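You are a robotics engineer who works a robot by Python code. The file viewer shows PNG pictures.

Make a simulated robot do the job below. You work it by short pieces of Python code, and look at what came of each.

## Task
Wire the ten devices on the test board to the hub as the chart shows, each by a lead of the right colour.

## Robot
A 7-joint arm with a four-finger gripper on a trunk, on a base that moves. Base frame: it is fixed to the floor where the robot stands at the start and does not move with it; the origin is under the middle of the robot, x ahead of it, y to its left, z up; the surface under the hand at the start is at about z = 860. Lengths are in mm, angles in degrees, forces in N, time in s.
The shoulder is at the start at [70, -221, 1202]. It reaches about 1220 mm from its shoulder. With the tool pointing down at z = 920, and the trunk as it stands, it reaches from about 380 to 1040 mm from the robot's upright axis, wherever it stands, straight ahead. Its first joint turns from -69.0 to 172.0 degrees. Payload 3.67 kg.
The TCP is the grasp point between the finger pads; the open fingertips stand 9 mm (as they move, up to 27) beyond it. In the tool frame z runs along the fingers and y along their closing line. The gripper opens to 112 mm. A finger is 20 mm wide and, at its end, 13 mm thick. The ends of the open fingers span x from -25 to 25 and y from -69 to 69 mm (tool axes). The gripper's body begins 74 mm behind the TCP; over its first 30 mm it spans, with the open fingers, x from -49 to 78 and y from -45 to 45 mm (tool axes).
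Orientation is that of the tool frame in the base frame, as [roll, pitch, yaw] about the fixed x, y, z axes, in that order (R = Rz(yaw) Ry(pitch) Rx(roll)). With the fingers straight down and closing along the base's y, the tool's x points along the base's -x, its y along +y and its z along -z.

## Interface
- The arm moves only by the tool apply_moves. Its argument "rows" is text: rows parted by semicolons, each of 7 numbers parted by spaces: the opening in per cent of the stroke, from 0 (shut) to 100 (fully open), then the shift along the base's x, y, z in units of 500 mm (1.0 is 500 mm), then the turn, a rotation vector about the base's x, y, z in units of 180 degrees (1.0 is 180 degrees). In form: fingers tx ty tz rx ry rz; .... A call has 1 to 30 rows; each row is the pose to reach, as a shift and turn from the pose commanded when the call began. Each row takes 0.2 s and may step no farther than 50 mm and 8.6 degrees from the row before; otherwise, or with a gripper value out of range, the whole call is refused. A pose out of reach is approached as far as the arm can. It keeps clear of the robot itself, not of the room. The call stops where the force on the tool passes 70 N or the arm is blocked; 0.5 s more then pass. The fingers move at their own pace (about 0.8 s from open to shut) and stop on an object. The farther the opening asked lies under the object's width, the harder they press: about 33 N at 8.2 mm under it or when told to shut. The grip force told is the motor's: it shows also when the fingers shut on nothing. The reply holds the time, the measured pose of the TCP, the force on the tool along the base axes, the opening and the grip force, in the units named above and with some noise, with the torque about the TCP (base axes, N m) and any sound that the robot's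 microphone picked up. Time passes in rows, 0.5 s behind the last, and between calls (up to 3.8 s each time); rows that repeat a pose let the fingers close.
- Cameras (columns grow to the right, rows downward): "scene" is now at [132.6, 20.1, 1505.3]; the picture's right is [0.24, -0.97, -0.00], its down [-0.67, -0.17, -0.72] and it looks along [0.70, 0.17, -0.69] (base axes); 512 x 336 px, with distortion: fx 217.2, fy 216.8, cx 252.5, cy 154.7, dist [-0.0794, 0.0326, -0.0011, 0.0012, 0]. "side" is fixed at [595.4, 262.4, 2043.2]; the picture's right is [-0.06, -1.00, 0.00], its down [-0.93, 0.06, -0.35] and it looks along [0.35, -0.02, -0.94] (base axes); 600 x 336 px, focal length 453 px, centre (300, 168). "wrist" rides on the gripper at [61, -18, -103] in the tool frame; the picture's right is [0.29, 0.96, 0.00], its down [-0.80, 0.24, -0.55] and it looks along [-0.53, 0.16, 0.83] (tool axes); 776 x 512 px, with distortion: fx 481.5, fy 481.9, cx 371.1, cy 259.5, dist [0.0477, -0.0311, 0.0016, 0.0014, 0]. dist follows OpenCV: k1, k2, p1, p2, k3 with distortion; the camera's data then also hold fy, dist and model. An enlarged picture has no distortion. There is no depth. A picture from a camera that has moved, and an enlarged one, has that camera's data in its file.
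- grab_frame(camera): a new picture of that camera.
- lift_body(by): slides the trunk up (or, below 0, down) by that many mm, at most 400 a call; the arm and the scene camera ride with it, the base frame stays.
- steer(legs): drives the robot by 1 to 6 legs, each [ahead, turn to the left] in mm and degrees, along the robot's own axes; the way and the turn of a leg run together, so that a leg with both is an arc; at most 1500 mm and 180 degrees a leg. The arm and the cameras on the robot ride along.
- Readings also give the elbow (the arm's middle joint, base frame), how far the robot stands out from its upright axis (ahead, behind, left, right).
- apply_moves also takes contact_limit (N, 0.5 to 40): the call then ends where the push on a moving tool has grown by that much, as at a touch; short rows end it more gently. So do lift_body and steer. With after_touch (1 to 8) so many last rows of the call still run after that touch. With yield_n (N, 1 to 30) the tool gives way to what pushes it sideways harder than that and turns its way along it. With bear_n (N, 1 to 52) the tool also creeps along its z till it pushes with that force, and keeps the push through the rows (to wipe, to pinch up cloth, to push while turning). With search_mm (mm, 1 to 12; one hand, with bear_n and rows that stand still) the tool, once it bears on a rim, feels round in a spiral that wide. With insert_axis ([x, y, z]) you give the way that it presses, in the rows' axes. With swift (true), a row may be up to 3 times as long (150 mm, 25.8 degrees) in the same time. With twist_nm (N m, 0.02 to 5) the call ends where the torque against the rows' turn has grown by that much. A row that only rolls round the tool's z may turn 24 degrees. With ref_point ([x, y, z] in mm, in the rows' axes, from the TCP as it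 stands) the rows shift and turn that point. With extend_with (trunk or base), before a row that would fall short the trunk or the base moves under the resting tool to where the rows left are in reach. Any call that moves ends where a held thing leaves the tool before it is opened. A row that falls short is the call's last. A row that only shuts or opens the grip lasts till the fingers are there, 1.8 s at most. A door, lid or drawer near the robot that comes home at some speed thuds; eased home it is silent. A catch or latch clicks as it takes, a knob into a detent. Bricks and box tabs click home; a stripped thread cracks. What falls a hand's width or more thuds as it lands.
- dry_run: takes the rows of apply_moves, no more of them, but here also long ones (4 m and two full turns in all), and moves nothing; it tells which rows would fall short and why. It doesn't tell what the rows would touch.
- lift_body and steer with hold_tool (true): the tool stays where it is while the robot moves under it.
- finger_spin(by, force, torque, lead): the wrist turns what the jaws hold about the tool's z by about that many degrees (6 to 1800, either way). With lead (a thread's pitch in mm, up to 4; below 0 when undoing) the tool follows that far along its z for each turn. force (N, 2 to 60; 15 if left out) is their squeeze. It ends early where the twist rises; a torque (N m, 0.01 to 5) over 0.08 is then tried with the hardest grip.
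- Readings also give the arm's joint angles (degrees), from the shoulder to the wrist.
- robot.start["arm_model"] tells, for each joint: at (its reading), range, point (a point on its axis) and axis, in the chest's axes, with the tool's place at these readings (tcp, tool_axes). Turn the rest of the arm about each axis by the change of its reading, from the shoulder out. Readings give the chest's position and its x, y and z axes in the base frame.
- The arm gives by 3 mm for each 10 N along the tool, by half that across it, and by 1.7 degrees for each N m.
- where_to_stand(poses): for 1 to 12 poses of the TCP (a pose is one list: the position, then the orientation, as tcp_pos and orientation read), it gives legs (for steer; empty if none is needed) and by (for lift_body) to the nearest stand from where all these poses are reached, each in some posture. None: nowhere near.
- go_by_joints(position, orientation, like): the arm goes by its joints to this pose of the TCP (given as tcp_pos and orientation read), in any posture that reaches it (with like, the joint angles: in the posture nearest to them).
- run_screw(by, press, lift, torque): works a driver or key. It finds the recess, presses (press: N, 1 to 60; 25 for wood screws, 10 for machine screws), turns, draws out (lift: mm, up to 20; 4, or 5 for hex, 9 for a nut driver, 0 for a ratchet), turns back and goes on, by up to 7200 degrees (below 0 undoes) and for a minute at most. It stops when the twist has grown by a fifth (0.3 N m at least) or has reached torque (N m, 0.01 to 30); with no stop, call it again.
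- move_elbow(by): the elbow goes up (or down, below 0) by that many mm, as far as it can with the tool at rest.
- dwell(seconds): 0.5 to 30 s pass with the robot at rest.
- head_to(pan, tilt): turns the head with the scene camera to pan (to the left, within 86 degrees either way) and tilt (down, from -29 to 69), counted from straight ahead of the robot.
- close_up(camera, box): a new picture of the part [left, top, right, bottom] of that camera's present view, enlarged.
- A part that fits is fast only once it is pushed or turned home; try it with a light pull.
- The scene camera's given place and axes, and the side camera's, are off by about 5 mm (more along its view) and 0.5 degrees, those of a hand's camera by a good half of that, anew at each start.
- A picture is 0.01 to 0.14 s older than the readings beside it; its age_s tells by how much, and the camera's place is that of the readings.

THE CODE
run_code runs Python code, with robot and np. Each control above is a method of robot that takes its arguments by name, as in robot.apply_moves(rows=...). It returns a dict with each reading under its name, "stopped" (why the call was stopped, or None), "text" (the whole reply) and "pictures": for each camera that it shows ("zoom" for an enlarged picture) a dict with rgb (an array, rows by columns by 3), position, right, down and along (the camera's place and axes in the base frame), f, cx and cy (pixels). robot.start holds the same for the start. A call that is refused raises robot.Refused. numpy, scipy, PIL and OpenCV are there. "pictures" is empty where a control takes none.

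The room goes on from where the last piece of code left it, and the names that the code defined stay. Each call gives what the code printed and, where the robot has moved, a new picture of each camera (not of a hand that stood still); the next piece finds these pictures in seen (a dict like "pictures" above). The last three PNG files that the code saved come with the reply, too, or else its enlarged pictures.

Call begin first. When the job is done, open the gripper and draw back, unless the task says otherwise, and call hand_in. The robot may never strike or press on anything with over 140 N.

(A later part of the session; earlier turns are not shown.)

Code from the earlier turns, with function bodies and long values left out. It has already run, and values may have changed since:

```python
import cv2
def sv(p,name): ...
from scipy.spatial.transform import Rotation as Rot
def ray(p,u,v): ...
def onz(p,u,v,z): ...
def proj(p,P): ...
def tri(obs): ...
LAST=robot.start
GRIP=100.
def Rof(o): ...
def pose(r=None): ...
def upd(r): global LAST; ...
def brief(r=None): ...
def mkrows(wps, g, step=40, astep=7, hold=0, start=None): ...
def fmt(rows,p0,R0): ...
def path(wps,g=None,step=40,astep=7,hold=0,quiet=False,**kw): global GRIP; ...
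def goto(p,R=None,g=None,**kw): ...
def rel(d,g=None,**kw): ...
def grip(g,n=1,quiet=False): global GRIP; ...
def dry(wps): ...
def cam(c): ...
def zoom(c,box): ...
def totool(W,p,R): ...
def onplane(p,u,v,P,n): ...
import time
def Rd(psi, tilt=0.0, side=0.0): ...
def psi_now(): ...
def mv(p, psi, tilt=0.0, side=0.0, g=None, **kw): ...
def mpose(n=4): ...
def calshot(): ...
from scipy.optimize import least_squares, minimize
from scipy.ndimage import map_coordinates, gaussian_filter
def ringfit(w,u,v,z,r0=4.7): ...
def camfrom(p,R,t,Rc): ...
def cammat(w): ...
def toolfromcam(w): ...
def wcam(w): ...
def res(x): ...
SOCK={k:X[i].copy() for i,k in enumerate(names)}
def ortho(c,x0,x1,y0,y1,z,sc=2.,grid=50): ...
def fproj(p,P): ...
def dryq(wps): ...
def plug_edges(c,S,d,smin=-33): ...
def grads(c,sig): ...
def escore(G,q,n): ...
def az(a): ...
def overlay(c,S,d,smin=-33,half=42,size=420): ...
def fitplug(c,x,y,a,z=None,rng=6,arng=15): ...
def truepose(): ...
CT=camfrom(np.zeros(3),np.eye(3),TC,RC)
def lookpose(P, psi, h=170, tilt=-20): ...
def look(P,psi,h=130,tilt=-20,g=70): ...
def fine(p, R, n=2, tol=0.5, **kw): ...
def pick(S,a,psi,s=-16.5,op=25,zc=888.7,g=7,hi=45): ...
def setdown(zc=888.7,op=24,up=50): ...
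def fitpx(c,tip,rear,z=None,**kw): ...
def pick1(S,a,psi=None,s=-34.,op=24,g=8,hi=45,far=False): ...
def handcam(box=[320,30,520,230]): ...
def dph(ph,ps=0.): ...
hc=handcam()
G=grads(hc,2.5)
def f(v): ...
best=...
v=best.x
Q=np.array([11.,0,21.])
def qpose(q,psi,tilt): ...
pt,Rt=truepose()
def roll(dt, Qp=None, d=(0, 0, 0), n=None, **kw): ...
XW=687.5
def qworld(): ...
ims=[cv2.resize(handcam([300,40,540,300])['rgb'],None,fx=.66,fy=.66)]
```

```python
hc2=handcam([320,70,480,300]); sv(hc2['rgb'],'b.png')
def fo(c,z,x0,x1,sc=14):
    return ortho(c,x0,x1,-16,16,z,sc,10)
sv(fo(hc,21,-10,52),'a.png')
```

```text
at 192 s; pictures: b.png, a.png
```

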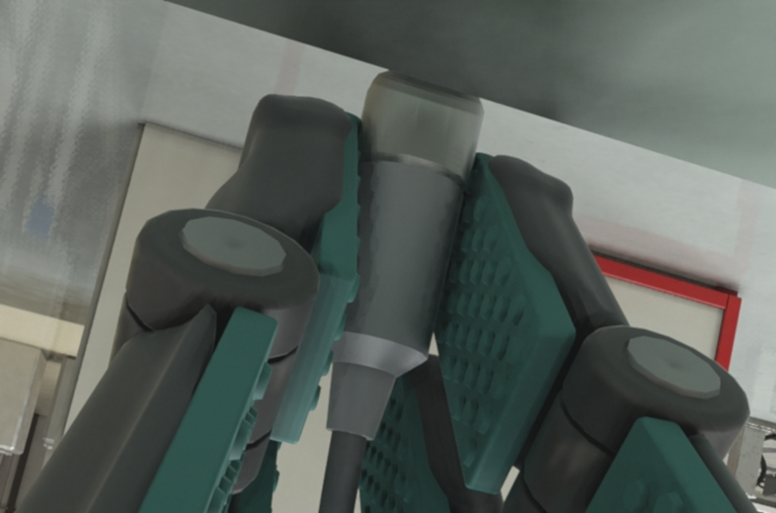

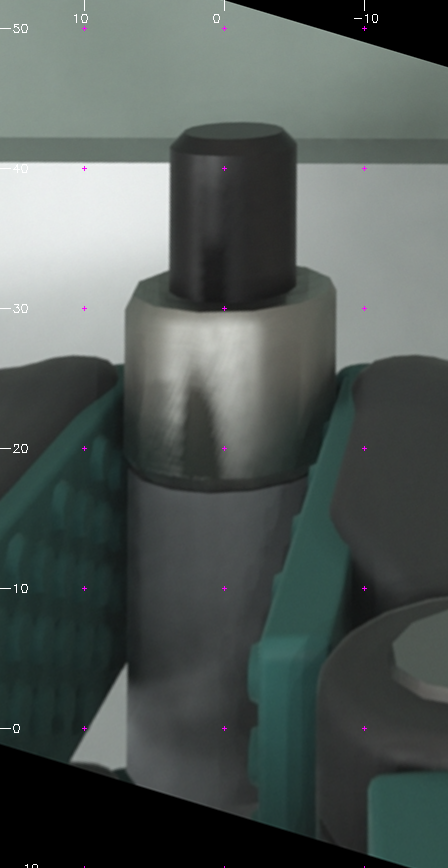

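```python
Y0=-0.55
# profile (s, r) from tip to cable
PROF=np.array([(10.,3.5),(9.2,4.3),(0.,4.3),(0.,6.7),(-.8,7.4),(-10.9,7.4),(-11.5,7.1),(-33.,7.1),(-35.8,3.7),(-43.5,2.7),(-43.5,2.0),(-46,2.0)])
def occl(c,P,S,d,fingers=True):
    o=np.array(c['position']); v=o-P; v/=np.linalg.norm(v,axis=1,keepdims=True)
    t=np.arange(1.,50,1.); X=P[:,None]+t[None,:,None]*v[:,None]; s=(X-S)@d; r=np.linalg.norm(X-S-s[...,None]*d,axis=2)
    rr=np.interp(-s,-PROF[:,0],PROF[:,1],left=0,right=0); h=(r<rr-.25).any(1)
    if fingers:
        t=np.arange(1.,110,1.5); X=P[:,None]+t[None,:,None]*v[:,None]
        h|=((X[...,0]>4.5)&(X[...,0]<25.3)&(X[...,1]<Y0-6.9)&(X[...,2]<27)&(X[...,2]>-26)).any(1)
    return h
def edges3(c,S,d):
    o=np.array(c['position']); v=o-S; vp=v-d*(v@d); D=np.linalg.norm(vp); e1=vp/D; e2=np.cross(d,e1); P=[];T=[]
    for s0,s1,r in ((.5,9,4.3),(-10.6,-1,7.4),(-32.5,-12,7.1)):
        ca=r/D; sa=np.sqrt(1-ca*ca)
        for sg in (1,-1):
            for s in np.linspace(s0,s1,int((s1-s0)/1.3)+1): P.append(S+s*d+r*(ca*e1+sg*sa*e2)); T.append(d)
    for s,r in ((9.2,4.3),(-.8,7.4),(-11.3,7.2),(-33,7.1),(-35.8,3.7),(-43.5,2.7)):
        for a in np.linspace(-np.pi,np.pi,int(r*5),endpoint=False):
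            if abs(a)>1.5 and s>-30: continue
            P.append(S+s*d+r*(np.cos(a)*e1+np.sin(a)*e2)); T.append(-np.sin(a)*e1+np.cos(a)*e2)
    return np.array(P),np.array(T)
def qn(c,P,T):
    q=fproj(c,P); t=fproj(c,P+.1*T)-q; t/=np.linalg.norm(t,axis=1,keepdims=True)+1e-9
    return q,np.stack([-t[:,1],t[:,0]],1)
def hfit(c,x,z,ph,n=25,sd=(2.5,3,7),seed=0,show=True):
    rs=np.random.RandomState(seed); ppm=c['f']/140
    I=dict(c); I['rgb']=(np.sqrt(c['rgb']/255.)*255)
    Gs=[grads(I,ppm*.7),grads(I,ppm*.22)]
    def sc(v,G,m):
        P,T=edges3(c,np.array([v[0],Y0,v[1]]),dph(v[2])); return -escore(G,*qn(c,P[m],T[m]))
    def mask(v):
        S=np.array([v[0],Y0,v[1]]);d=dph(v[2]); return ~occl(c,edges3(c,S,d)[0],S,d)
    v0=np.array([x,z,ph],float); m=mask(v0)
    cs=[v0]+[v0+rs.randn(3)*sd for i in range(n*16)]; cs.sort(key=lambda v:sc(v,Gs[0],m)); out=[]
    for v in cs[:5]:
        for G,k in zip(Gs,(1,.4)):
            m=mask(v); s=minimize(sc,v,args=(G,m),method='Nelder-Mead',options=dict(initial_simplex=[v,v+[k,0,0],v+[-.7*k,2*k,0],v+[0,0,3*k]],xatol=.05,fatol=2e-3)); v=s.x
        out.append((s.fun,v))
    out.sort(key=lambda t:t[0]); v=out[0][1]; print('hand fit',[(round(-f,2),np.round(w,1).tolist()) for f,w in out[:3]])
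    S=np.array([v[0],Y0,v[1]]);d=dph(v[2]); P,T=edges3(c,S,d); im=(I['rgb']).astype(np.uint8).copy()
    for u,w in fproj(c,P[mask(v)]): cv2.circle(im,(int(round(u)),int(round(w))),1,(255,0,255),-1)
    return v,im
for uv in [(417,173),(380,351),(351,433)]: print(onplane(hc2,*uv,[0,Y0,0],np.array([0,1.,0])))
t=time.time()
v,im=hfit(hc2,30,27,28); v0,im0=hfit(hc,32,21,0); sv(np.hstack([im[:,200:600],im0[:,200:600]]),'a.png'); print(time.time()-t)
```

```text
[22.32 -0.55 17.97]
[ 6.2  -0.55  1.99]
[-5.08 -0.55  0.93]
hand fit [(np.float64(0.95), [27.3, 30.0, 41.9]), (np.float64(0.95), [27.4, 30.0, 41.8]), (np.float64(0.79), [31.0, 29.6, 14.2])]
hand fit [(np.float64(1.71), [32.2, 21.3, 2.4]), (np.float64(1.71), [32.2, 21.3, 2.3]), (np.float64(1.71), [32.2, 21.2, 2.4])]
6.8226048946380615
at 192 s; pictures: a.png
```

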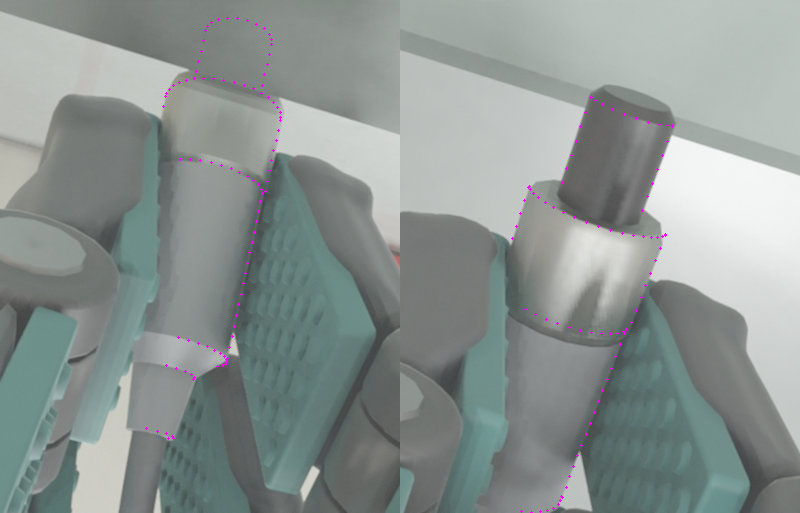

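```python
Q=np.array([19.,0,21.]); print(qworld())
r=roll(-25,d=(1.5,0,0),hold=1); print(qworld()); a1=handcam([320,70,480,300])
r=roll(-25,d=(1.5,0,0),hold=1); print(qworld()); a2=handcam([320,70,480,300])
rel([-10,0,5],step=4); hc3=handcam([320,70,480,300])
v,im=hfit(hc3,20,34,80); sv(np.hstack([a1['rgb'][:,200:600],a2['rgb'][:,200:600],im[:,200:600]]),'a.png')
rel([0,0,50],step=15,quiet=True)
sv(zoom('scene',[320,150,385,205]),'b.png')
```

```text
[679.13 -80.2  870.39]
t 197.9 p [673.4, -80.4, 896.5] o [179.6, 25.4, -0.3] F [-4.4, -1.8, -1.0] T [0.02, 0.12, -0.03] w 15.0 gf 6.3 stop None
[680.43 -82.56 869.46]
t 200.1 p [665.2, -79.2, 891.2] o [179.9, 0.4, 0.1] F [-1.8, 1.1, 0.2] T [0.01, 0.12, 0.0] w 15.0 gf 6.3 stop None
[683.95 -81.17 870.14]
t 201.3 p [654.9, -79.3, 894.5] o [179.8, 0.2, 0.1] F [-0.3, 0.3, -0.3] T [0.01, 0.02, 0.02] w 15.0 gf 5.3 stop None
hand fit [(np.float64(1.08), [15.9, 40.3, 70.4]), (np.float64(1.07), [16.0, 39.9, 70.6]), (np.float64(1.07), [15.9, 40.4, 70.4])]
at 203 s; pictures: scene, wrist, side, a.png, b.png
```

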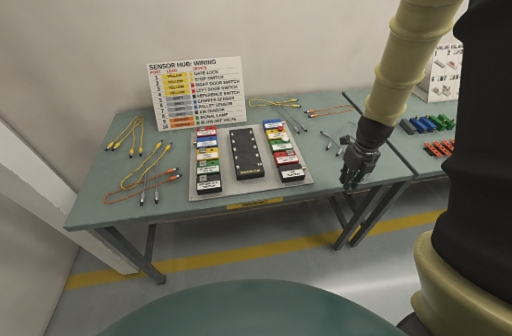

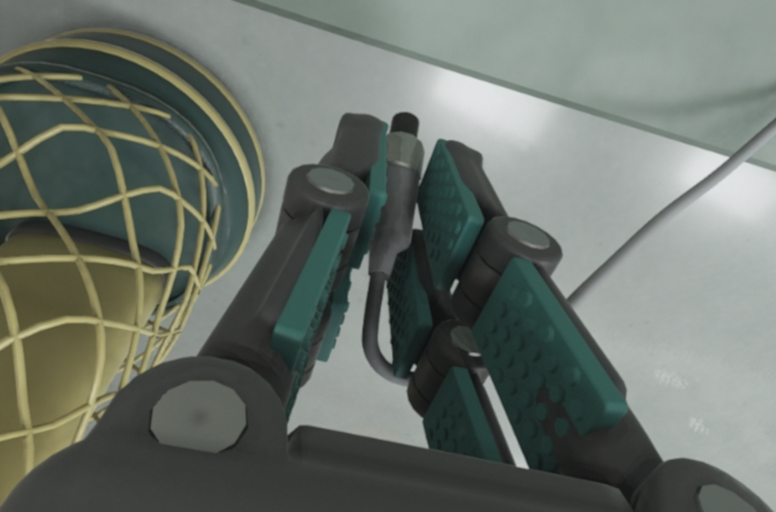

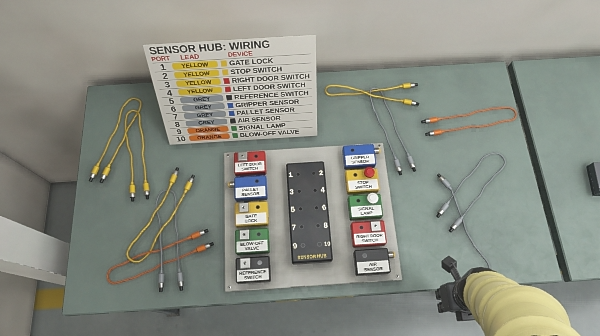

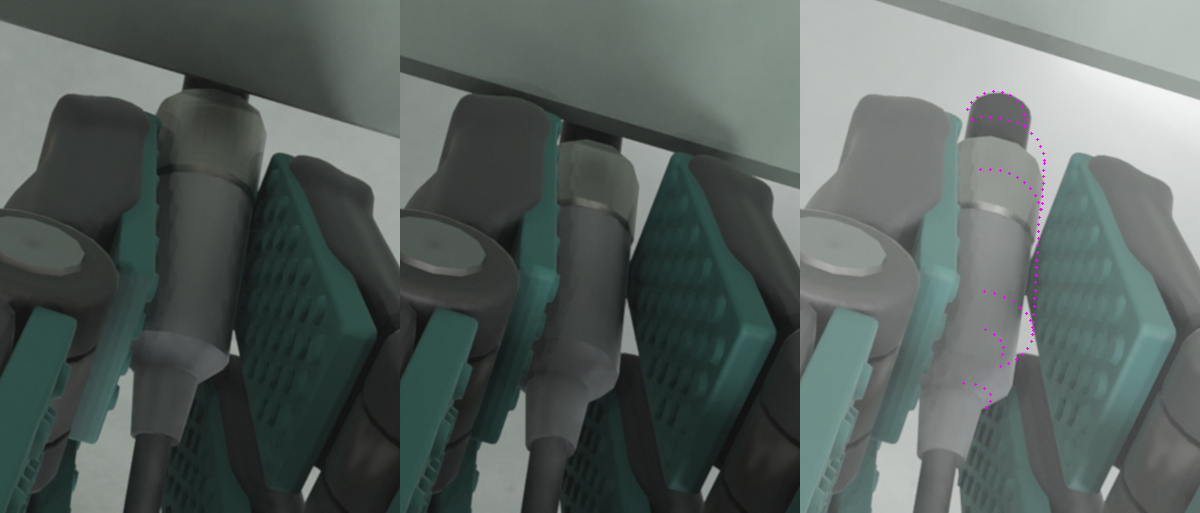

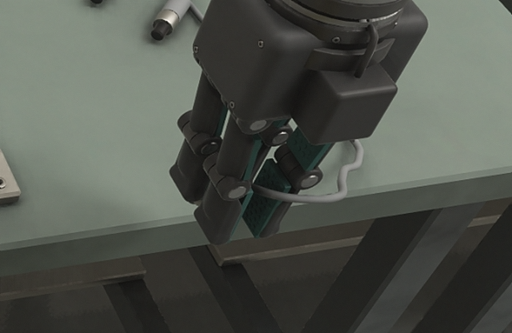

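```python
PROF=np.array([(10.,3.5),(9.2,4.3),(0.,4.3),(0.,6.5),(-1,7.4),(-11.6,7.4),(-12.2,7.1),(-33.,7.1),(-35.8,3.7),(-43.5,2.7),(-43.5,2.0),(-46,2.0)])
def edges3(c,S,d):
    o=np.array(c['position']); v=o-S; vp=v-d*(v@d); D=np.linalg.norm(vp); e1=vp/D; e2=np.cross(d,e1); P=[];T=[]
    for s0,s1,r in ((.5,9,4.3),(-11.3,-1.2,7.4),(-32.5,-13,7.1),(-43,-36.5,3.2)):
        ca=r/D; sa=np.sqrt(1-ca*ca)
        for sg in (1,-1):
            for s in np.linspace(s0,s1,int((s1-s0)/1.3)+1):
                rr=r if s>-34 else np.interp(s,[-43.5,-35.8],[2.7,3.7]); P.append(S+s*d+rr*(ca*e1+sg*sa*e2)); T.append(d)
    for s,r in ((9.2,4.3),(-.9,7.35),(-12.,7.2),(-33,7.1),(-35.8,3.7),(-43.5,2.7)):
        for a in np.linspace(-np.pi,np.pi,int(r*5),endpoint=False):
            if abs(a)>1.5 and s>-30: continue
            P.append(S+s*d+r*(np.cos(a)*e1+np.sin(a)*e2)); T.append(-np.sin(a)*e1+np.cos(a)*e2)
    return np.array(P),np.array(T)
def occl(c,P,S,d,fingers=True):
    o=np.array(c['position']); v=o-P; v/=np.linalg.norm(v,axis=1,keepdims=True)
    t=np.arange(1.,50,1.); X=P[:,None]+t[None,:,None]*v[:,None]; s=(X-S)@d; r=np.linalg.norm(X-S-s[...,None]*d,axis=2)
    rr=np.interp(-s,-PROF[:,0],PROF[:,1],left=0,right=0); h=(r<rr-.25).any(1)
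    if fingers:
        t=np.arange(1.,110,1.5); X=P[:,None]+t[None,:,None]*v[:,None]
        h|=((X[...,0]>5.3)&(X[...,0]<24.5)&(X[...,1]<Y0-8.3)&(X[...,2]<26)&(X[...,2]>-24)).any(1)
    return h
ims=[]
for c,g in ((hc2,(27,30,35)),(a1,(26,32,42)),(hc3,(15,30,45))):
    v,im=hfit(c,*g,n=40,sd=(3,4,8)); ims.append(im[:,200:600])
sv(np.hstack(ims),'a.png')
```

```text
hand fit [(np.float64(1.05), [28.4, 29.2, 39.5]), (np.float64(1.05), [28.4, 29.2, 39.6]), (np.float64(1.04), [28.4, 29.2, 39.4])]
hand fit [(np.float64(1.01), [23.4, 33.0, 50.6]), (np.float64(1.0), [22.5, 33.1, 52.9]), (np.float64(1.0), [22.7, 33.1, 52.6])]
hand fit [(np.float64(1.99), [15.6, 37.3, 55.6]), (np.float64(1.99), [15.6, 37.2, 55.5]), (np.float64(1.99), [15.6, 37.2, 55.6])]
at 203 s; pictures: a.png
```

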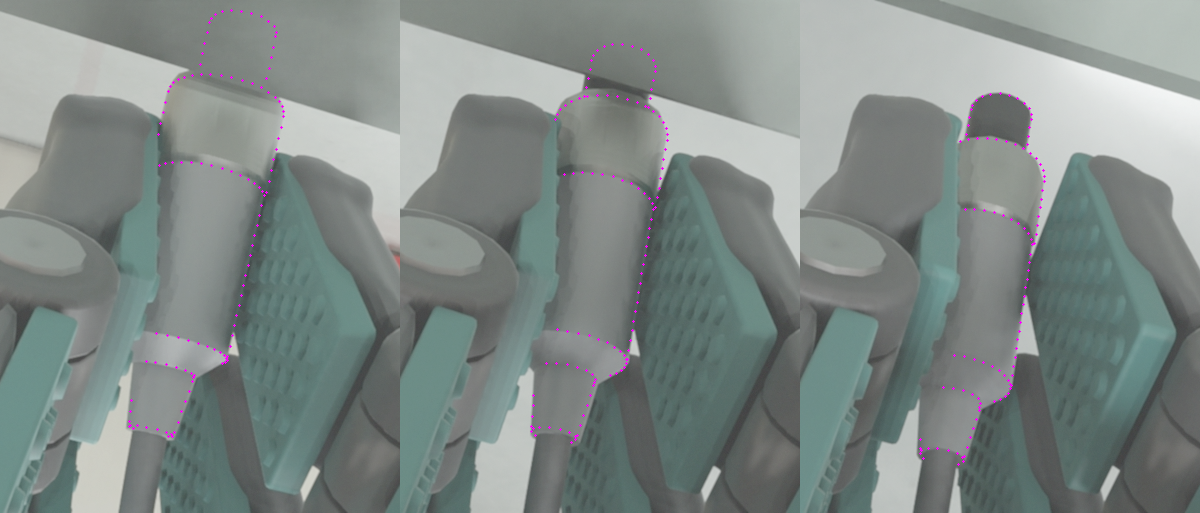

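```python
mv([770,-100,935],140,0,step=25,quiet=True)
r=goto([770,-100,903],Rd(140),step=4,contact_limit=2)
grip(24,2,True); rel([0,0,60],step=15,quiet=True)
c=look([760,-90],180,h=110)
```

```text
t 209.8 p [768.9, -99.7, 907.8] o [180.0, -0.1, 140.0] F [0.7, 0.7, -0.1] T [0.0, 0.02, 0.01] w 15.0 gf 4.9 stop stopped in row 8: the force on the tool changed by as much as was asked; the commanded pose now lies on the row's line, as far along as the tool got
at 214 s; pictures: scene, wrist, side
```

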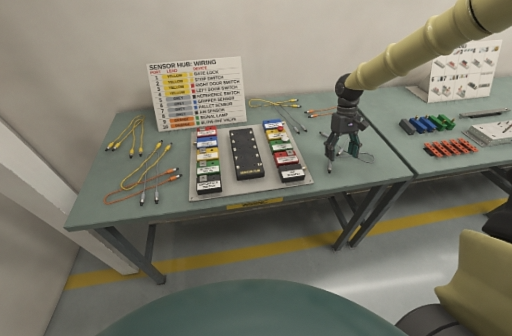

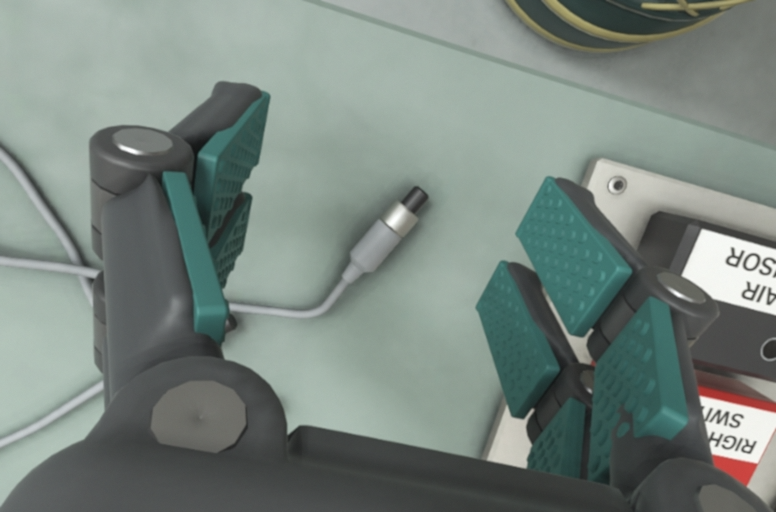

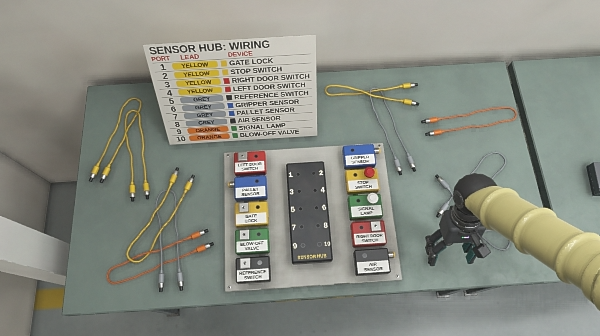

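```python
PARTS=[(0.,9.3,4.25),(-12,0.,7.4),(-33.,-12,7.1)]
S,a=fitpx(c,(421,190),(350,275))
def pick2(S,a,ov=13.,tilt=7.,op=24,g=8,hi=45,psi=None,gap=.3):
    # rear 'ov' mm of the body between the camera-side pads, pin outward
    psi=a%360 if psi is None else psi; R=Rd(psi,tilt)
    corner=np.array([24.5,Y0,27.3]); C=S+(-33+ov)*az(a); C[2]=S[2]-7.2+gap; P=C-R@corner
    mv(P+[0,0,hi],psi,tilt,g=op,quiet=True); goto(P+[0,0,14],R,quiet=True,step=15,hold=1)
    pt,Rt=fine(P+[0,0,14],R)
    r=rel(P+[0,0,4]-pt,step=5,contact_limit=5,quiet=True); pt,Rt=truepose()
    if not r['stopped']: r=upd(robot.apply_moves(rows=fmt(mkrows([(pose()[0]+P-pt,pose()[1])],op,1.2,hold=1),*pose()),contact_limit=3))
    pt,Rt=truepose(); e=pt-P; Sh=Rt.T@(S-pt); print('at grip',e,bool(r['stopped']),'shoulder in hand',Sh)
    if e[2]>3: return None
    grip(g,2); return np.array([Sh[0],Sh[2],-tilt])
v=pick2(S,a)
rel([0,0,50],step=15,quiet=True)
HB=[320,10,500,300]
v,im=hfit(handcam(HB),*v,n=10,sd=(1,1,3)); sv(im,'a.png')
```

```text
plug [763.51 -78.2  867.2 ] 155.2 1.6
at grip [-0.26 -0.52 -0.1 ] True shoulder in hand [43.39 -0.26 18.11]
t 223.6 p [799.8, -94.9, 889.3] o [179.6, 6.7, 154.9] F [0.1, -0.3, 0.7] T [0.02, 0.05, -0.01] w 14.8 gf 17.7 stop None
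hand fit [(np.float64(1.58), [42.8, 19.2, -3.1]), (np.float64(1.58), [42.8, 19.1, -3.1]), (np.float64(1.58), [42.8, 19.2, -3.1])]
at 225 s; pictures: scene, wrist, side, a.png
```

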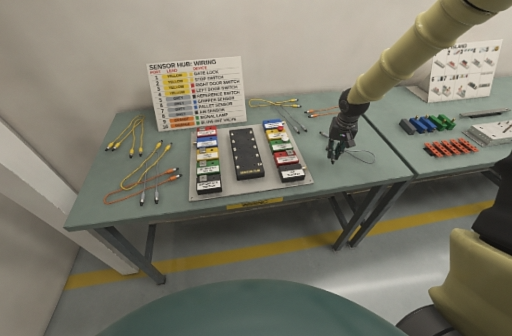

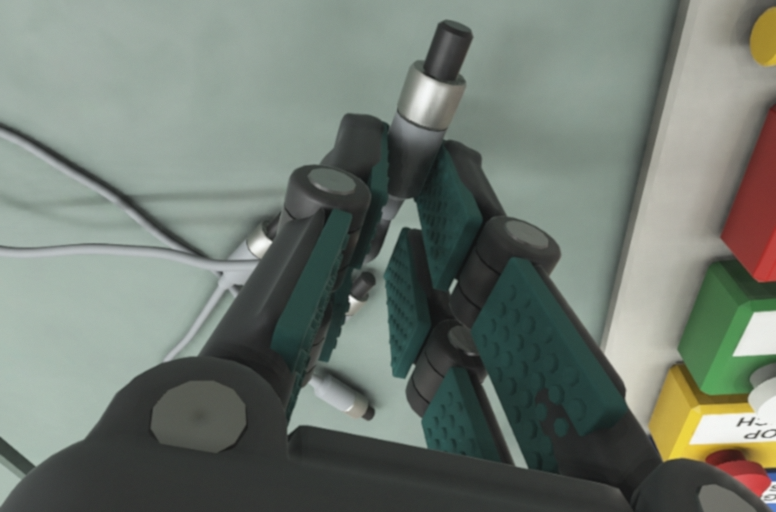

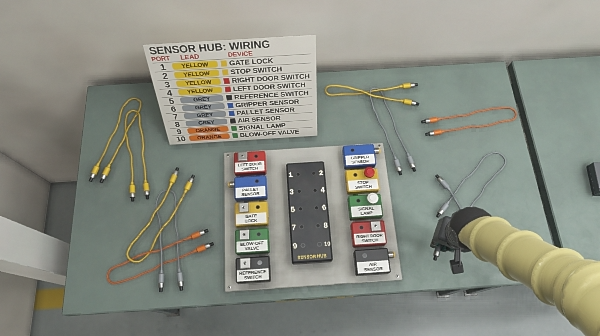

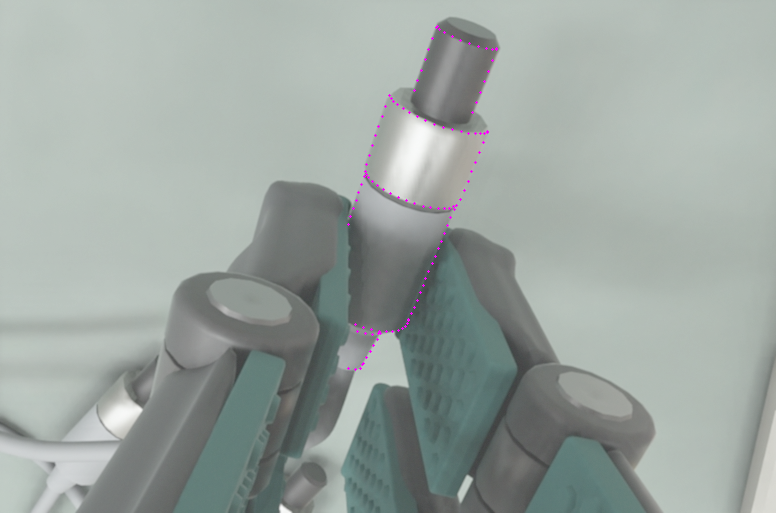

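```python
def rotv(v,sp,ph):
    piv=np.array([v[0],Y0,v[1]])+sp*dph(v[2]); S=piv-sp*dph(ph); return np.array([S[0],S[2],ph])
def wallpose(v,beta,y,psi=0,zT=848.,pen=0.,xw=None):
    R=Rd(psi,beta); T=np.array([v[0],Y0,v[1]])+9.3*dph(v[2]); th=np.radians(beta+v[2])
    return np.array([(xw or XW)-4.3*np.sin(th)+pen,y,zT])-R@T,R
def follow(poses,**kw):
    # run camera-true poses, shifting them by the present offset of the TCP reading
    pt,Rt=truepose(); p0,R0=pose(); dR=R0@Rt.T
    return path([(p+p0-pt,dR@R) for p,R in poses],**kw)
def pivot_step(v,ph,y,sp=-27,th0=60,th1=65,psi=0,pen=.7,verbose=True):
    b0=min(52,th0-v[2]); b1=min(52,th1-ph)
    p,R=wallpose(v,b0,y,psi)
    if np.linalg.norm(pose()[0]-p)>30: goto(p+[-8,0,14],R,step=15,quiet=True)
    goto(p+[-6,0,0],R,step=8,quiet=True,hold=1)
    if abs(GRIP-LG)>.1: grip(LG,3,True)
    n=int(np.ceil((ph-v[2])/4)); ps=[wallpose(v,b0,y,psi)]
    for i in range(1,n+1):
        f=i/n; ps.append(wallpose(rotv(v,sp,v[2]+(ph-v[2])*f),b0+(b1-b0)*f,y,psi,pen=pen))
    r=follow(ps,step=3,hold=1,quiet=True); print('F',r['force'],'T',r['wrist_torque'],r['gripper_width'],r['gripper_force'])
    rel([-7,0,0],step=4,quiet=True); rel([-3,0,18],step=10,quiet=True)
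    w=rotv(v,sp,ph); v2,im=hfit(handcam(HB),*w,n=25,sd=(3,3,8)); print('wanted',w,'got',v2)
    return v2,im
LG=11.3
mv([640,-80,925],0,0,step=25,quiet=True)
mv([660,-80,925],0,50,step=25,quiet=True)
ims=[]
for ph in (20,45):
    v,im=pivot_step(v,ph,-80); ims.append(im[:,200:600])
sv(np.hstack(ims),'a.png')
```

```text
F [-1.0, 0.4, 0.3] T [-0.03, 0.07, -0.03] 14.3 5.0
hand fit [(np.float64(1.57), [41.5, 31.2, 25.8]), (np.float64(1.57), [41.5, 31.2, 25.8]), (np.float64(1.57), [41.5, 31.2, 25.8])]
wanted [41.22 29.85 20.  ] got [41.47 31.23 25.84]
F [-2.5, -0.3, -0.9] T [-0.01, 0.08, 0.0] 14.3 4.9
hand fit [(np.float64(1.72), [38.5, 35.4, 41.1]), (np.float64(1.72), [38.5, 35.4, 41.1]), (np.float64(1.72), [38.5, 35.3, 41.0])]
wanted [36.26 38.56 45.  ] got [38.52 35.38 41.07]
at 249 s; pictures: scene, wrist, side, a.png
```

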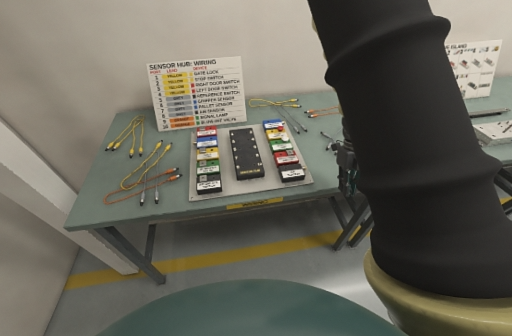

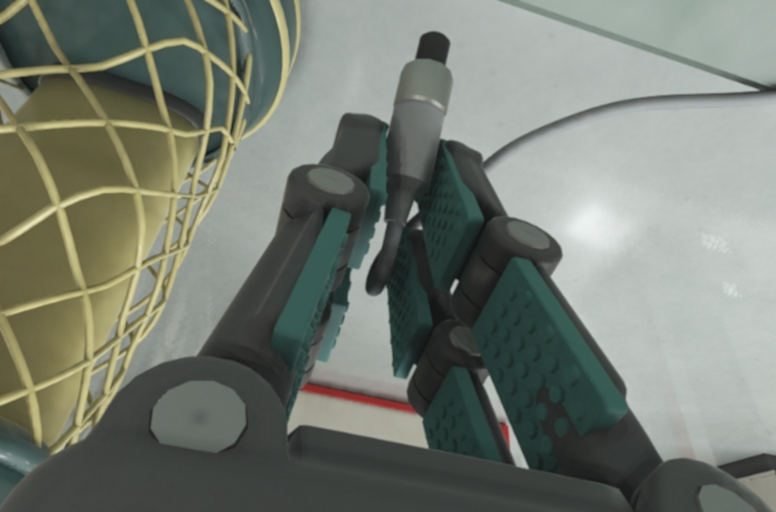

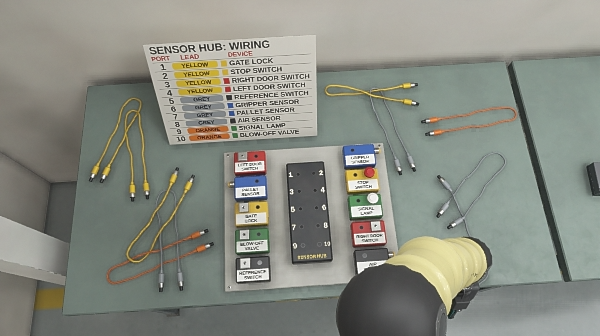

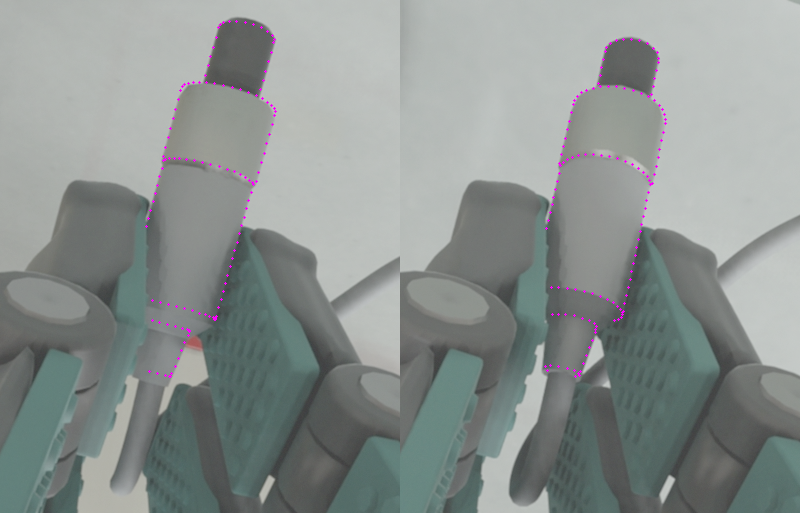

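```python
ims=[]
for ph in (65,90):
    v,im=pivot_step(v,ph,-80,sp=-24,th0=65); ims.append(im[:,200:600])
sv(np.hstack(ims),'a.png')
```

```text
F [-2.7, -0.5, -0.3] T [-0.01, 0.09, -0.04] 14.3 5.3
hand fit [(np.float64(1.79), [33.0, 40.0, 63.5]), (np.float64(1.79), [33.0, 40.0, 63.5]), (np.float64(1.79), [33.0, 40.0, 63.5])]
wanted [30.57 41.36 65.  ] got [32.97 40.05 63.53]
F [-0.8, 0.5, -0.5] T [-0.01, 0.01, -0.01] 14.3 5.3
hand fit [(np.float64(1.56), [21.8, 42.6, 99.7]), (np.float64(1.56), [21.8, 42.6, 99.7]), (np.float64(1.56), [21.8, 42.6, 99.7])]
wanted [22.28 42.56 90.  ] got [21.77 42.64 99.74]
at 260 s; pictures: scene, wrist, side, a.png
```

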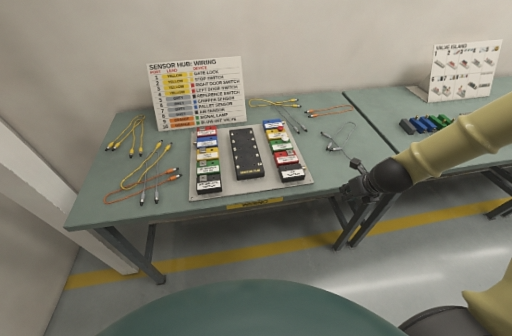

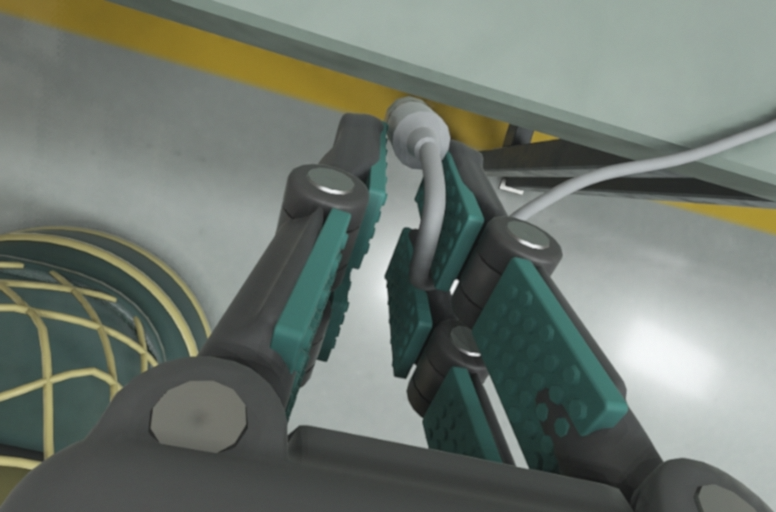

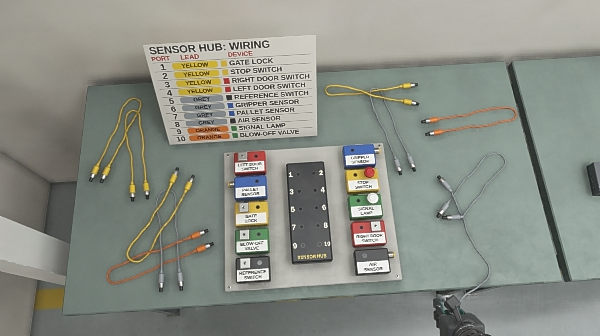

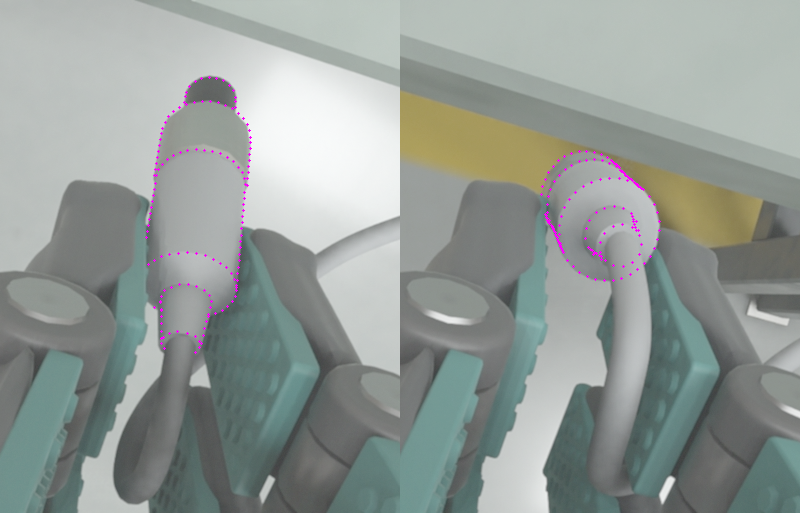

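```python
rel([0,0,45],step=10,quiet=True)
mv([740,-80,925],0,-10,step=15,quiet=True)
grip(5,3)
v,im=hfit(handcam(HB),*v,n=15,sd=(2,2,5)); sv(im,'a.png')
mv([780,-50,960],90,-10,step=15,quiet=True)
sv(zoom('scene',[290,110,370,190]),'b.png')
v,im=hfit(handcam(HB),*v,n=15,sd=(2,2,5)); sv(im,'c.png')
```

```text
t 264.8 p [647.5, -82.0, 947.1] o [179.7, -23.8, -36.8] F [0.0, 0.1, -0.8] T [0.0, 0.02, 0.02] w 14.3 gf 33.2 stop None
hand fit [(np.float64(1.13), [21.2, 42.6, 100.6]), (np.float64(1.13), [21.2, 42.5, 100.6]), (np.float64(1.13), [21.2, 42.5, 100.6])]
hand fit [(np.float64(1.11), [20.9, 42.8, 101.1]), (np.float64(1.1), [20.9, 42.7, 101.1]), (np.float64(1.1), [20.9, 42.7, 101.2])]
at 270 s; pictures: scene, wrist, side, a.png, b.png, c.png
```

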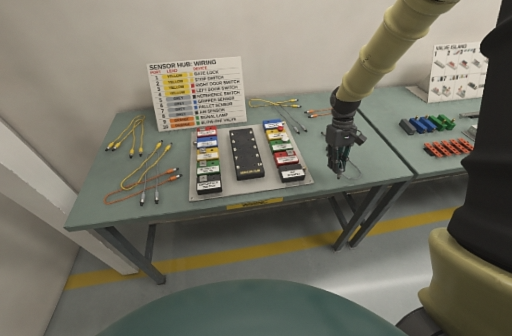

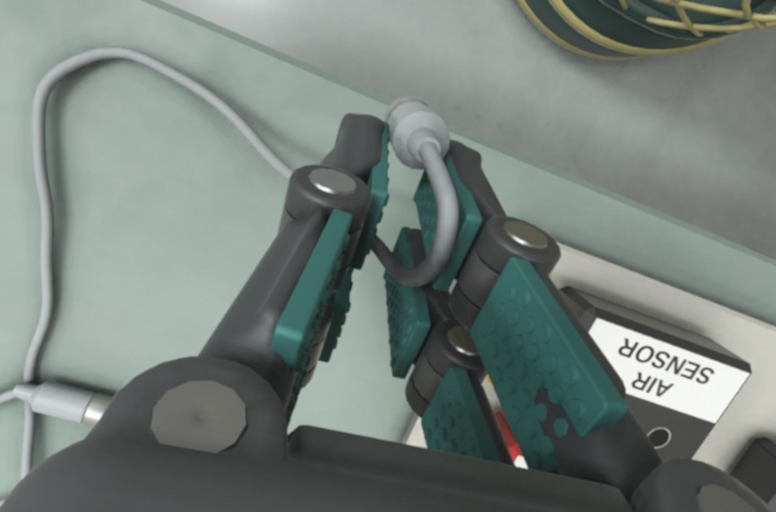

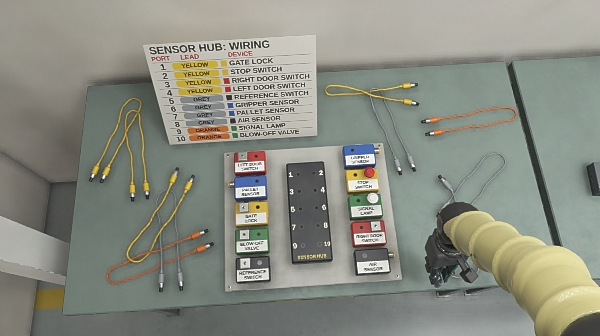

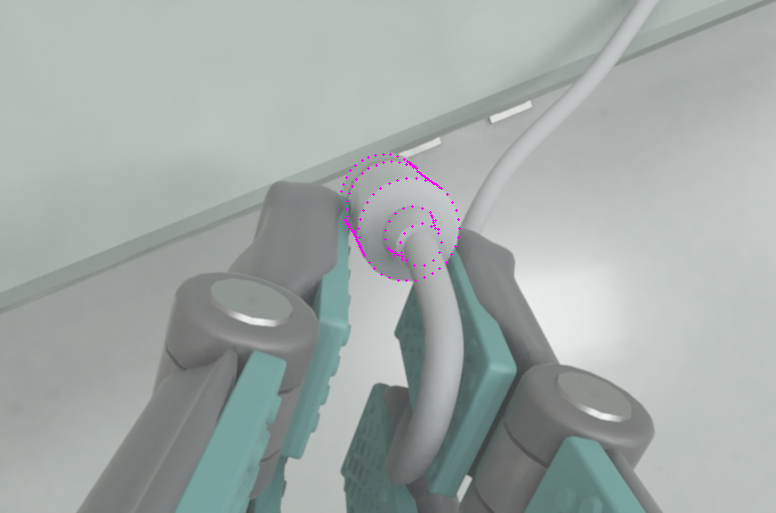

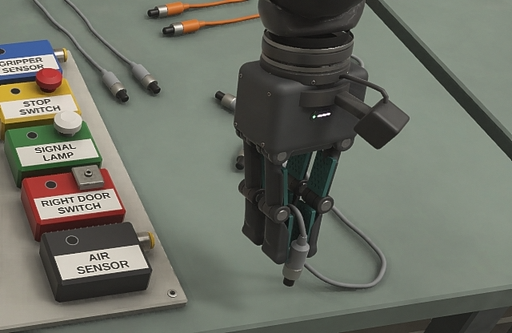

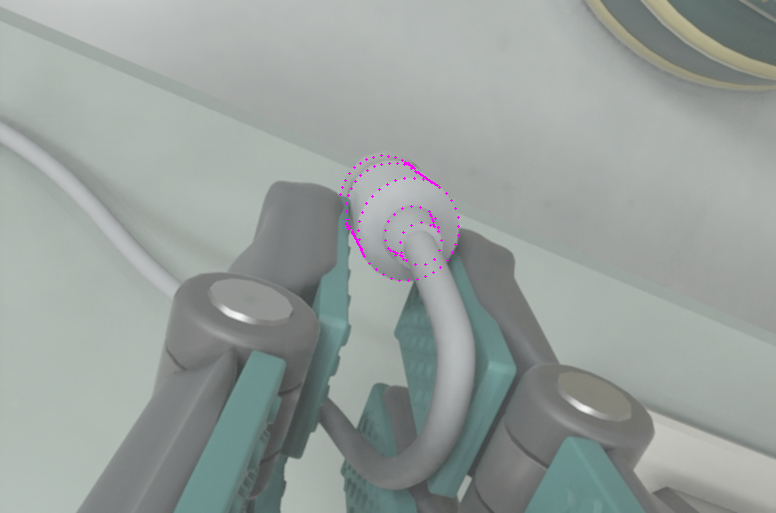

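```python
print(LAST['text'])
```

```text
time_s: 270.3
tcp_pos: [726.4, -65.0, 954.3]
orientation: [179.8, -15.9, -174.2]
force: [0.2, 0.5, -1.3]
wrist_torque: [-0.02, -0.04, 0.01]
gripper_width: 14.3
gripper_force: 32.5
joint angles: [142.8, 13.3, -7.9, 115.2, 163.4, 42.2, 172.8]
elbow: [540.2, -32.4, 1580.2]
out of reach, approached as far as the arm can: row 1 (row 1: joint 5, 7 at its end (1 is at the shoulder); short by 4.0 mm and 6.0 degrees)
joints allow a turn about the tool's z of: [0.0, -360.0]
trunk travel left (down, up): [-648.0, 192.0]
robot x, y, heading: [150.7, 328.9, -1.7]
stands out: [705.0, 280.0, 300.0, 423.0]
chest position: [147.3, 324.8, 1200.3]
chest axes: [[0.9996, -0.0288, -0.0001], [0.0288, 0.9996, 0.0003], [0.0001, -0.0003, 1.0]]
head pan, tilt: [-8.0, 45.1]
at 270 s; pictures: none, as the robot has not moved
```

```python
PSI=185.8
def psi_now():
    global PSI
    R=pose()[1]; y=R[:,1]; a=np.degrees(np.arctan2(y[0],-y[1])); PSI=PSI+(a-PSI+180)%360-180; return PSI
class Short(Exception): pass
def path(wps,g=None,step=40,astep=7,hold=0,quiet=False,**kw):
    global GRIP
    if g is None: g=GRIP
    p0,R0=pose(); rows=mkrows(wps,g,step,astep,hold)
    while rows:
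        ch=rows[:30]
        for i,(gg,p,R) in enumerate(ch):
            if Rot.from_matrix(R@R0.T).magnitude()>np.radians(160): ch=ch[:i];break
        rows=rows[len(ch):]
        r=upd(robot.apply_moves(rows=fmt(ch,p0,R0),**kw)); GRIP=ch[-1][0]; psi_now()
        p0,R0=ch[-1][1],ch[-1][2]
        if 'out of reach' in r['text']: brief(r); raise Short([l for l in r['text'].split('\n') if 'out of reach' in l][0]+str(r['joint angles']))
        if r['stopped']: break
    if not quiet or r['stopped']:
        print('t',r['time_s'],'p',r['tcp_pos'],'psi %.0f'%PSI,'F',r['force'],'w',r['gripper_width'],'gf',r['gripper_force'],(r['stopped'] or '')[:70],[l for l in r['text'].split('\n') if 'sound' in l or 'hear' in l])
    return r
def inspose(v,sock,psi,h):
    # plug upright, shoulder h over the socket face
    R=Rd(psi,90-v[2]); return np.array(sock)+[0,0,h]-R@np.array([v[0],Y0,v[1]]),R
p,R=inspose(v,SOCK['R5'],270,45)
mv([770,-20,995],270,90-v[2],step=25)
goto(p,R,step=20); print(LAST['joint angles'])
v,im=hfit(handcam(HB),*v,n=15,sd=(2,2,5))
p,R=inspose(v,SOCK['R5'],270,14); goto(p,R,step=8,quiet=True,hold=1); pt,Rt=fine(p,R); print(pt-p)
sv(zoom('scene',[262,140,322,190]),'b.png'); sv(zoom('wrist',[340,40,480,180]),'a.png')
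```

```text
t 273.6 p [770.1, -20.9, 993.5] psi 270 F [0.0, -0.4, -0.7] w 14.3 gf 33.1  []
t 275.7 p [778.9, 121.5, 986.5] psi 270 F [0.6, 0.2, -0.8] w 14.3 gf 33.1  []
[144.6, 7.0, 14.4, 119.2, 135.8, 37.1, 134.6]
hand fit [(np.float64(1.07), [21.7, 43.3, 99.4]), (np.float64(1.07), [21.6, 43.3, 99.5]), (np.float64(1.07), [21.6, 43.3, 99.5])]
[ 0.71  1.69 -0.12]
at 278 s; pictures: scene, wrist, side, b.png, a.png
```

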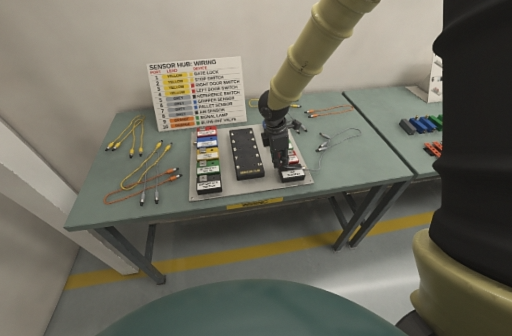

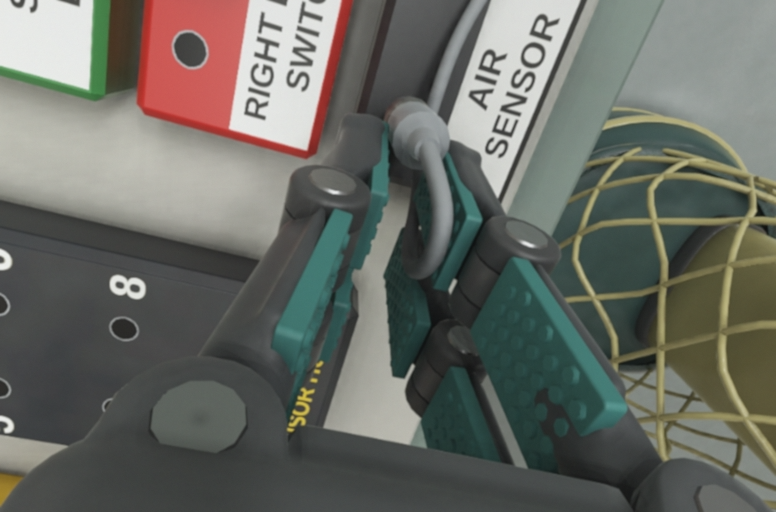

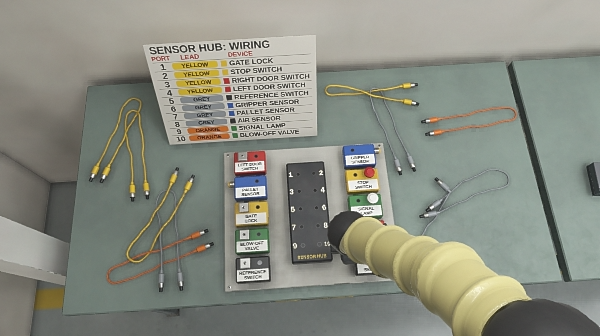

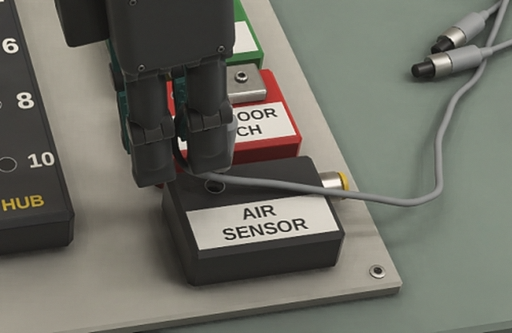

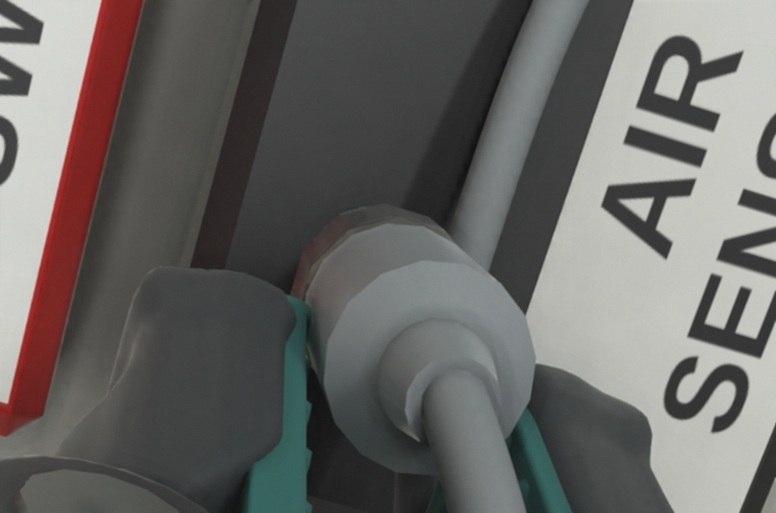

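```python
ANG=np.linspace(0,2*np.pi,36,endpoint=False); EE=np.stack([np.cos(ANG),np.sin(ANG),0*ANG],1)
def ringmap(c,g,P,D,rr=(3.0,5.0,6.6)):
    # ring score at offsets D (n,2)
    C=P+np.c_[D,np.zeros(len(D))]; o=[]
    for r in rr:
        q=fproj(c,(C[:,None]+r*EE[None]).reshape(-1,3)); o.append(map_coordinates(g,[q[:,1],q[:,0]],order=1,mode='nearest').reshape(len(D),-1))
    return o
def sockfix(c,rng=3.,verbose=True,skip=()):
    # horizontal error of the camera's pose, from the sockets in view: true = given + result
    I=c['rgb'].astype(float); g=gaussian_filter(I.min(2),.5); out={}
    gx=np.arange(-rng,rng+.01,.15); D=np.array([(a,b) for a in gx for b in gx])
    for k,P in SOCK.items():
        u,w=fproj(c,P)[0]
        if k in skip or not(12<u<764 and 12<w<440): continue
        a,b,d=ringmap(c,g,P,D); s=np.percentile(np.minimum(b-a,b-d),25,axis=1)+.3*np.minimum(b-a,b-d).mean(1); i=s.argmax()
        if s[i]>12: out[k]=(-D[i],s[i])
    if verbose: print({k:(np.round(d,1).tolist(),int(s)) for k,(d,s) in out.items()})
    if not out: return None
    return np.r_[np.median([d for d,s in out.values()],0),0]
p,R=inspose(v,SOCK['R5'],315,25); goto(p,R,step=8,quiet=True,hold=1)
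p,R=inspose(v,SOCK['R5'],315,14); goto(p,R,step=8,quiet=True,hold=1)
for i in range(4):
    w=cam('wrist'); pt,Rt=toolfromcam(w); e=sockfix(wcam(w)); print('cam',pt-p,'tcp',pose()[0]-p,'fixed',pt+e-p)
    if i<3: rel(p-pt-e,quiet=True,hold=1)
sv(zoom('scene',[262,140,322,190]),'b.png')
```

```text
{'h10': ([0.3, -0.9], 61)}
cam [-0.57  0.57 -0.8 ] tcp [0.37 0.03 0.01] fixed [-0.27 -0.33 -0.8 ]
{'h10': ([0.6, -0.3], 56)}
cam [-0.8  -0.32  0.53] tcp [-0.43  2.33 -0.49] fixed [-0.2  -0.62  0.53]
{'h10': ([0.6, -0.3], 58)}
cam [-0.59 -0.62  0.23] tcp [-0.23  2.03 -0.79] fixed [ 0.01 -0.92  0.23]
{'h10': ([0.6, -0.9], 56)}
cam [-0.2   0.79 -0.39] tcp [-1.03  0.93 -2.09] fixed [ 0.4  -0.11 -0.39]
at 283 s; pictures: scene, wrist, side, b.png
```

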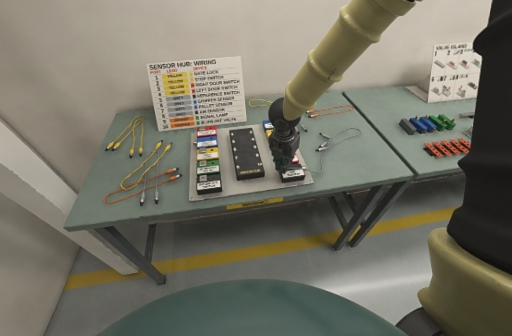

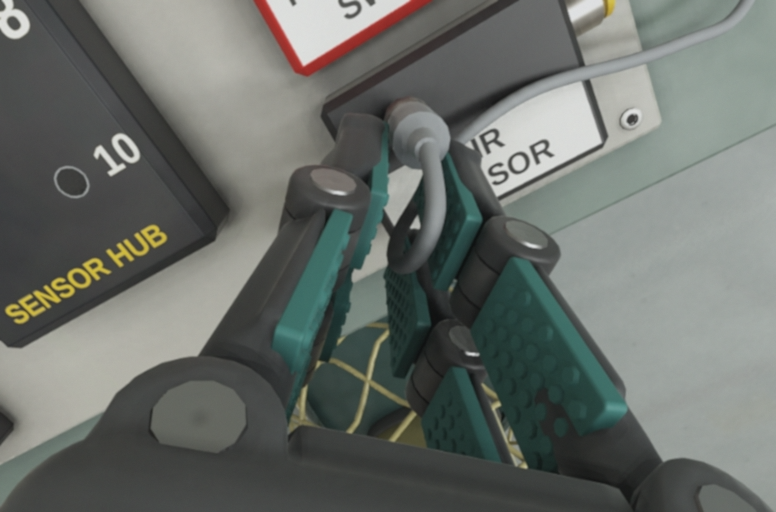

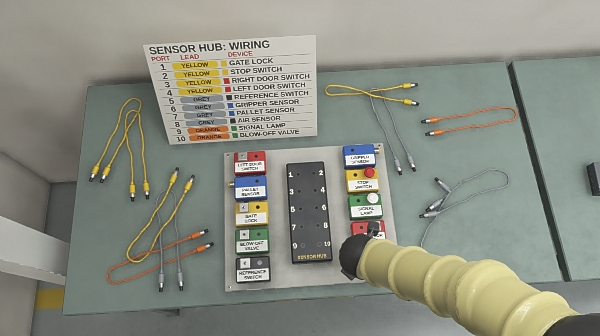

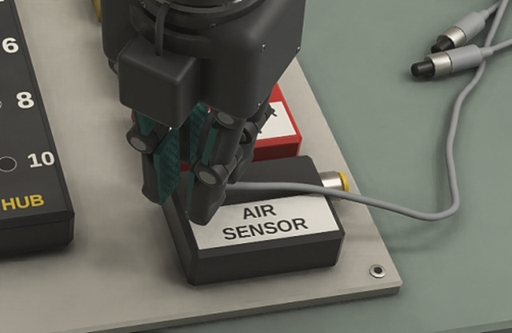

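```python
def shoulder(v):
    w=cam('wrist'); pt,Rt=toolfromcam(w); return pt+Rt@np.array([v[0],Y0,v[1]])
r=rel([0,0,-14],step=1,contact_limit=6); print(r['text']); print(shoulder(v)-SOCK['R5'])
```

```text
t 286.2 p [757.5, 116.1, 942.4] psi 315 F [0.0, 0.4, -0.6] w 14.3 gf 32.6 stopped in row 14: the force on the tool changed by as much as was ask []
time_s: 286.2
tcp_pos: [757.5, 116.1, 942.4]
orientation: [-179.8, -9.6, -45.1]
force: [0.0, 0.4, -0.6]
wrist_torque: [0.0, 0.02, 0.02]
gripper_width: 14.3
gripper_force: 32.6
joint angles: [142.4, 11.4, 14.3, 125.6, 114.0, 27.1, 109.0]
elbow: [548.5, -2.1, 1582.7]
joints allow a turn about the tool's z of: [100.0, -290.0]
trunk travel left (down, up): [-648.0, 192.0]
robot x, y, heading: [150.7, 328.9, -1.6]
stands out: [681.0, 280.0, 300.0, 392.0]
chest position: [147.4, 325.5, 1199.6]
chest axes: [[0.9996, -0.0288, 0.0], [0.0288, 0.9996, 0.0002], [0.0, -0.0002, 1.0]]
head pan, tilt: [-8.0, 45.1]
stopped in row 14: the force on the tool changed by as much as was asked; the commanded pose now lies on the row's line, as far along as the tool got
[-0.08  0.49  3.05]
at 286 s; pictures: scene, wrist, side
```

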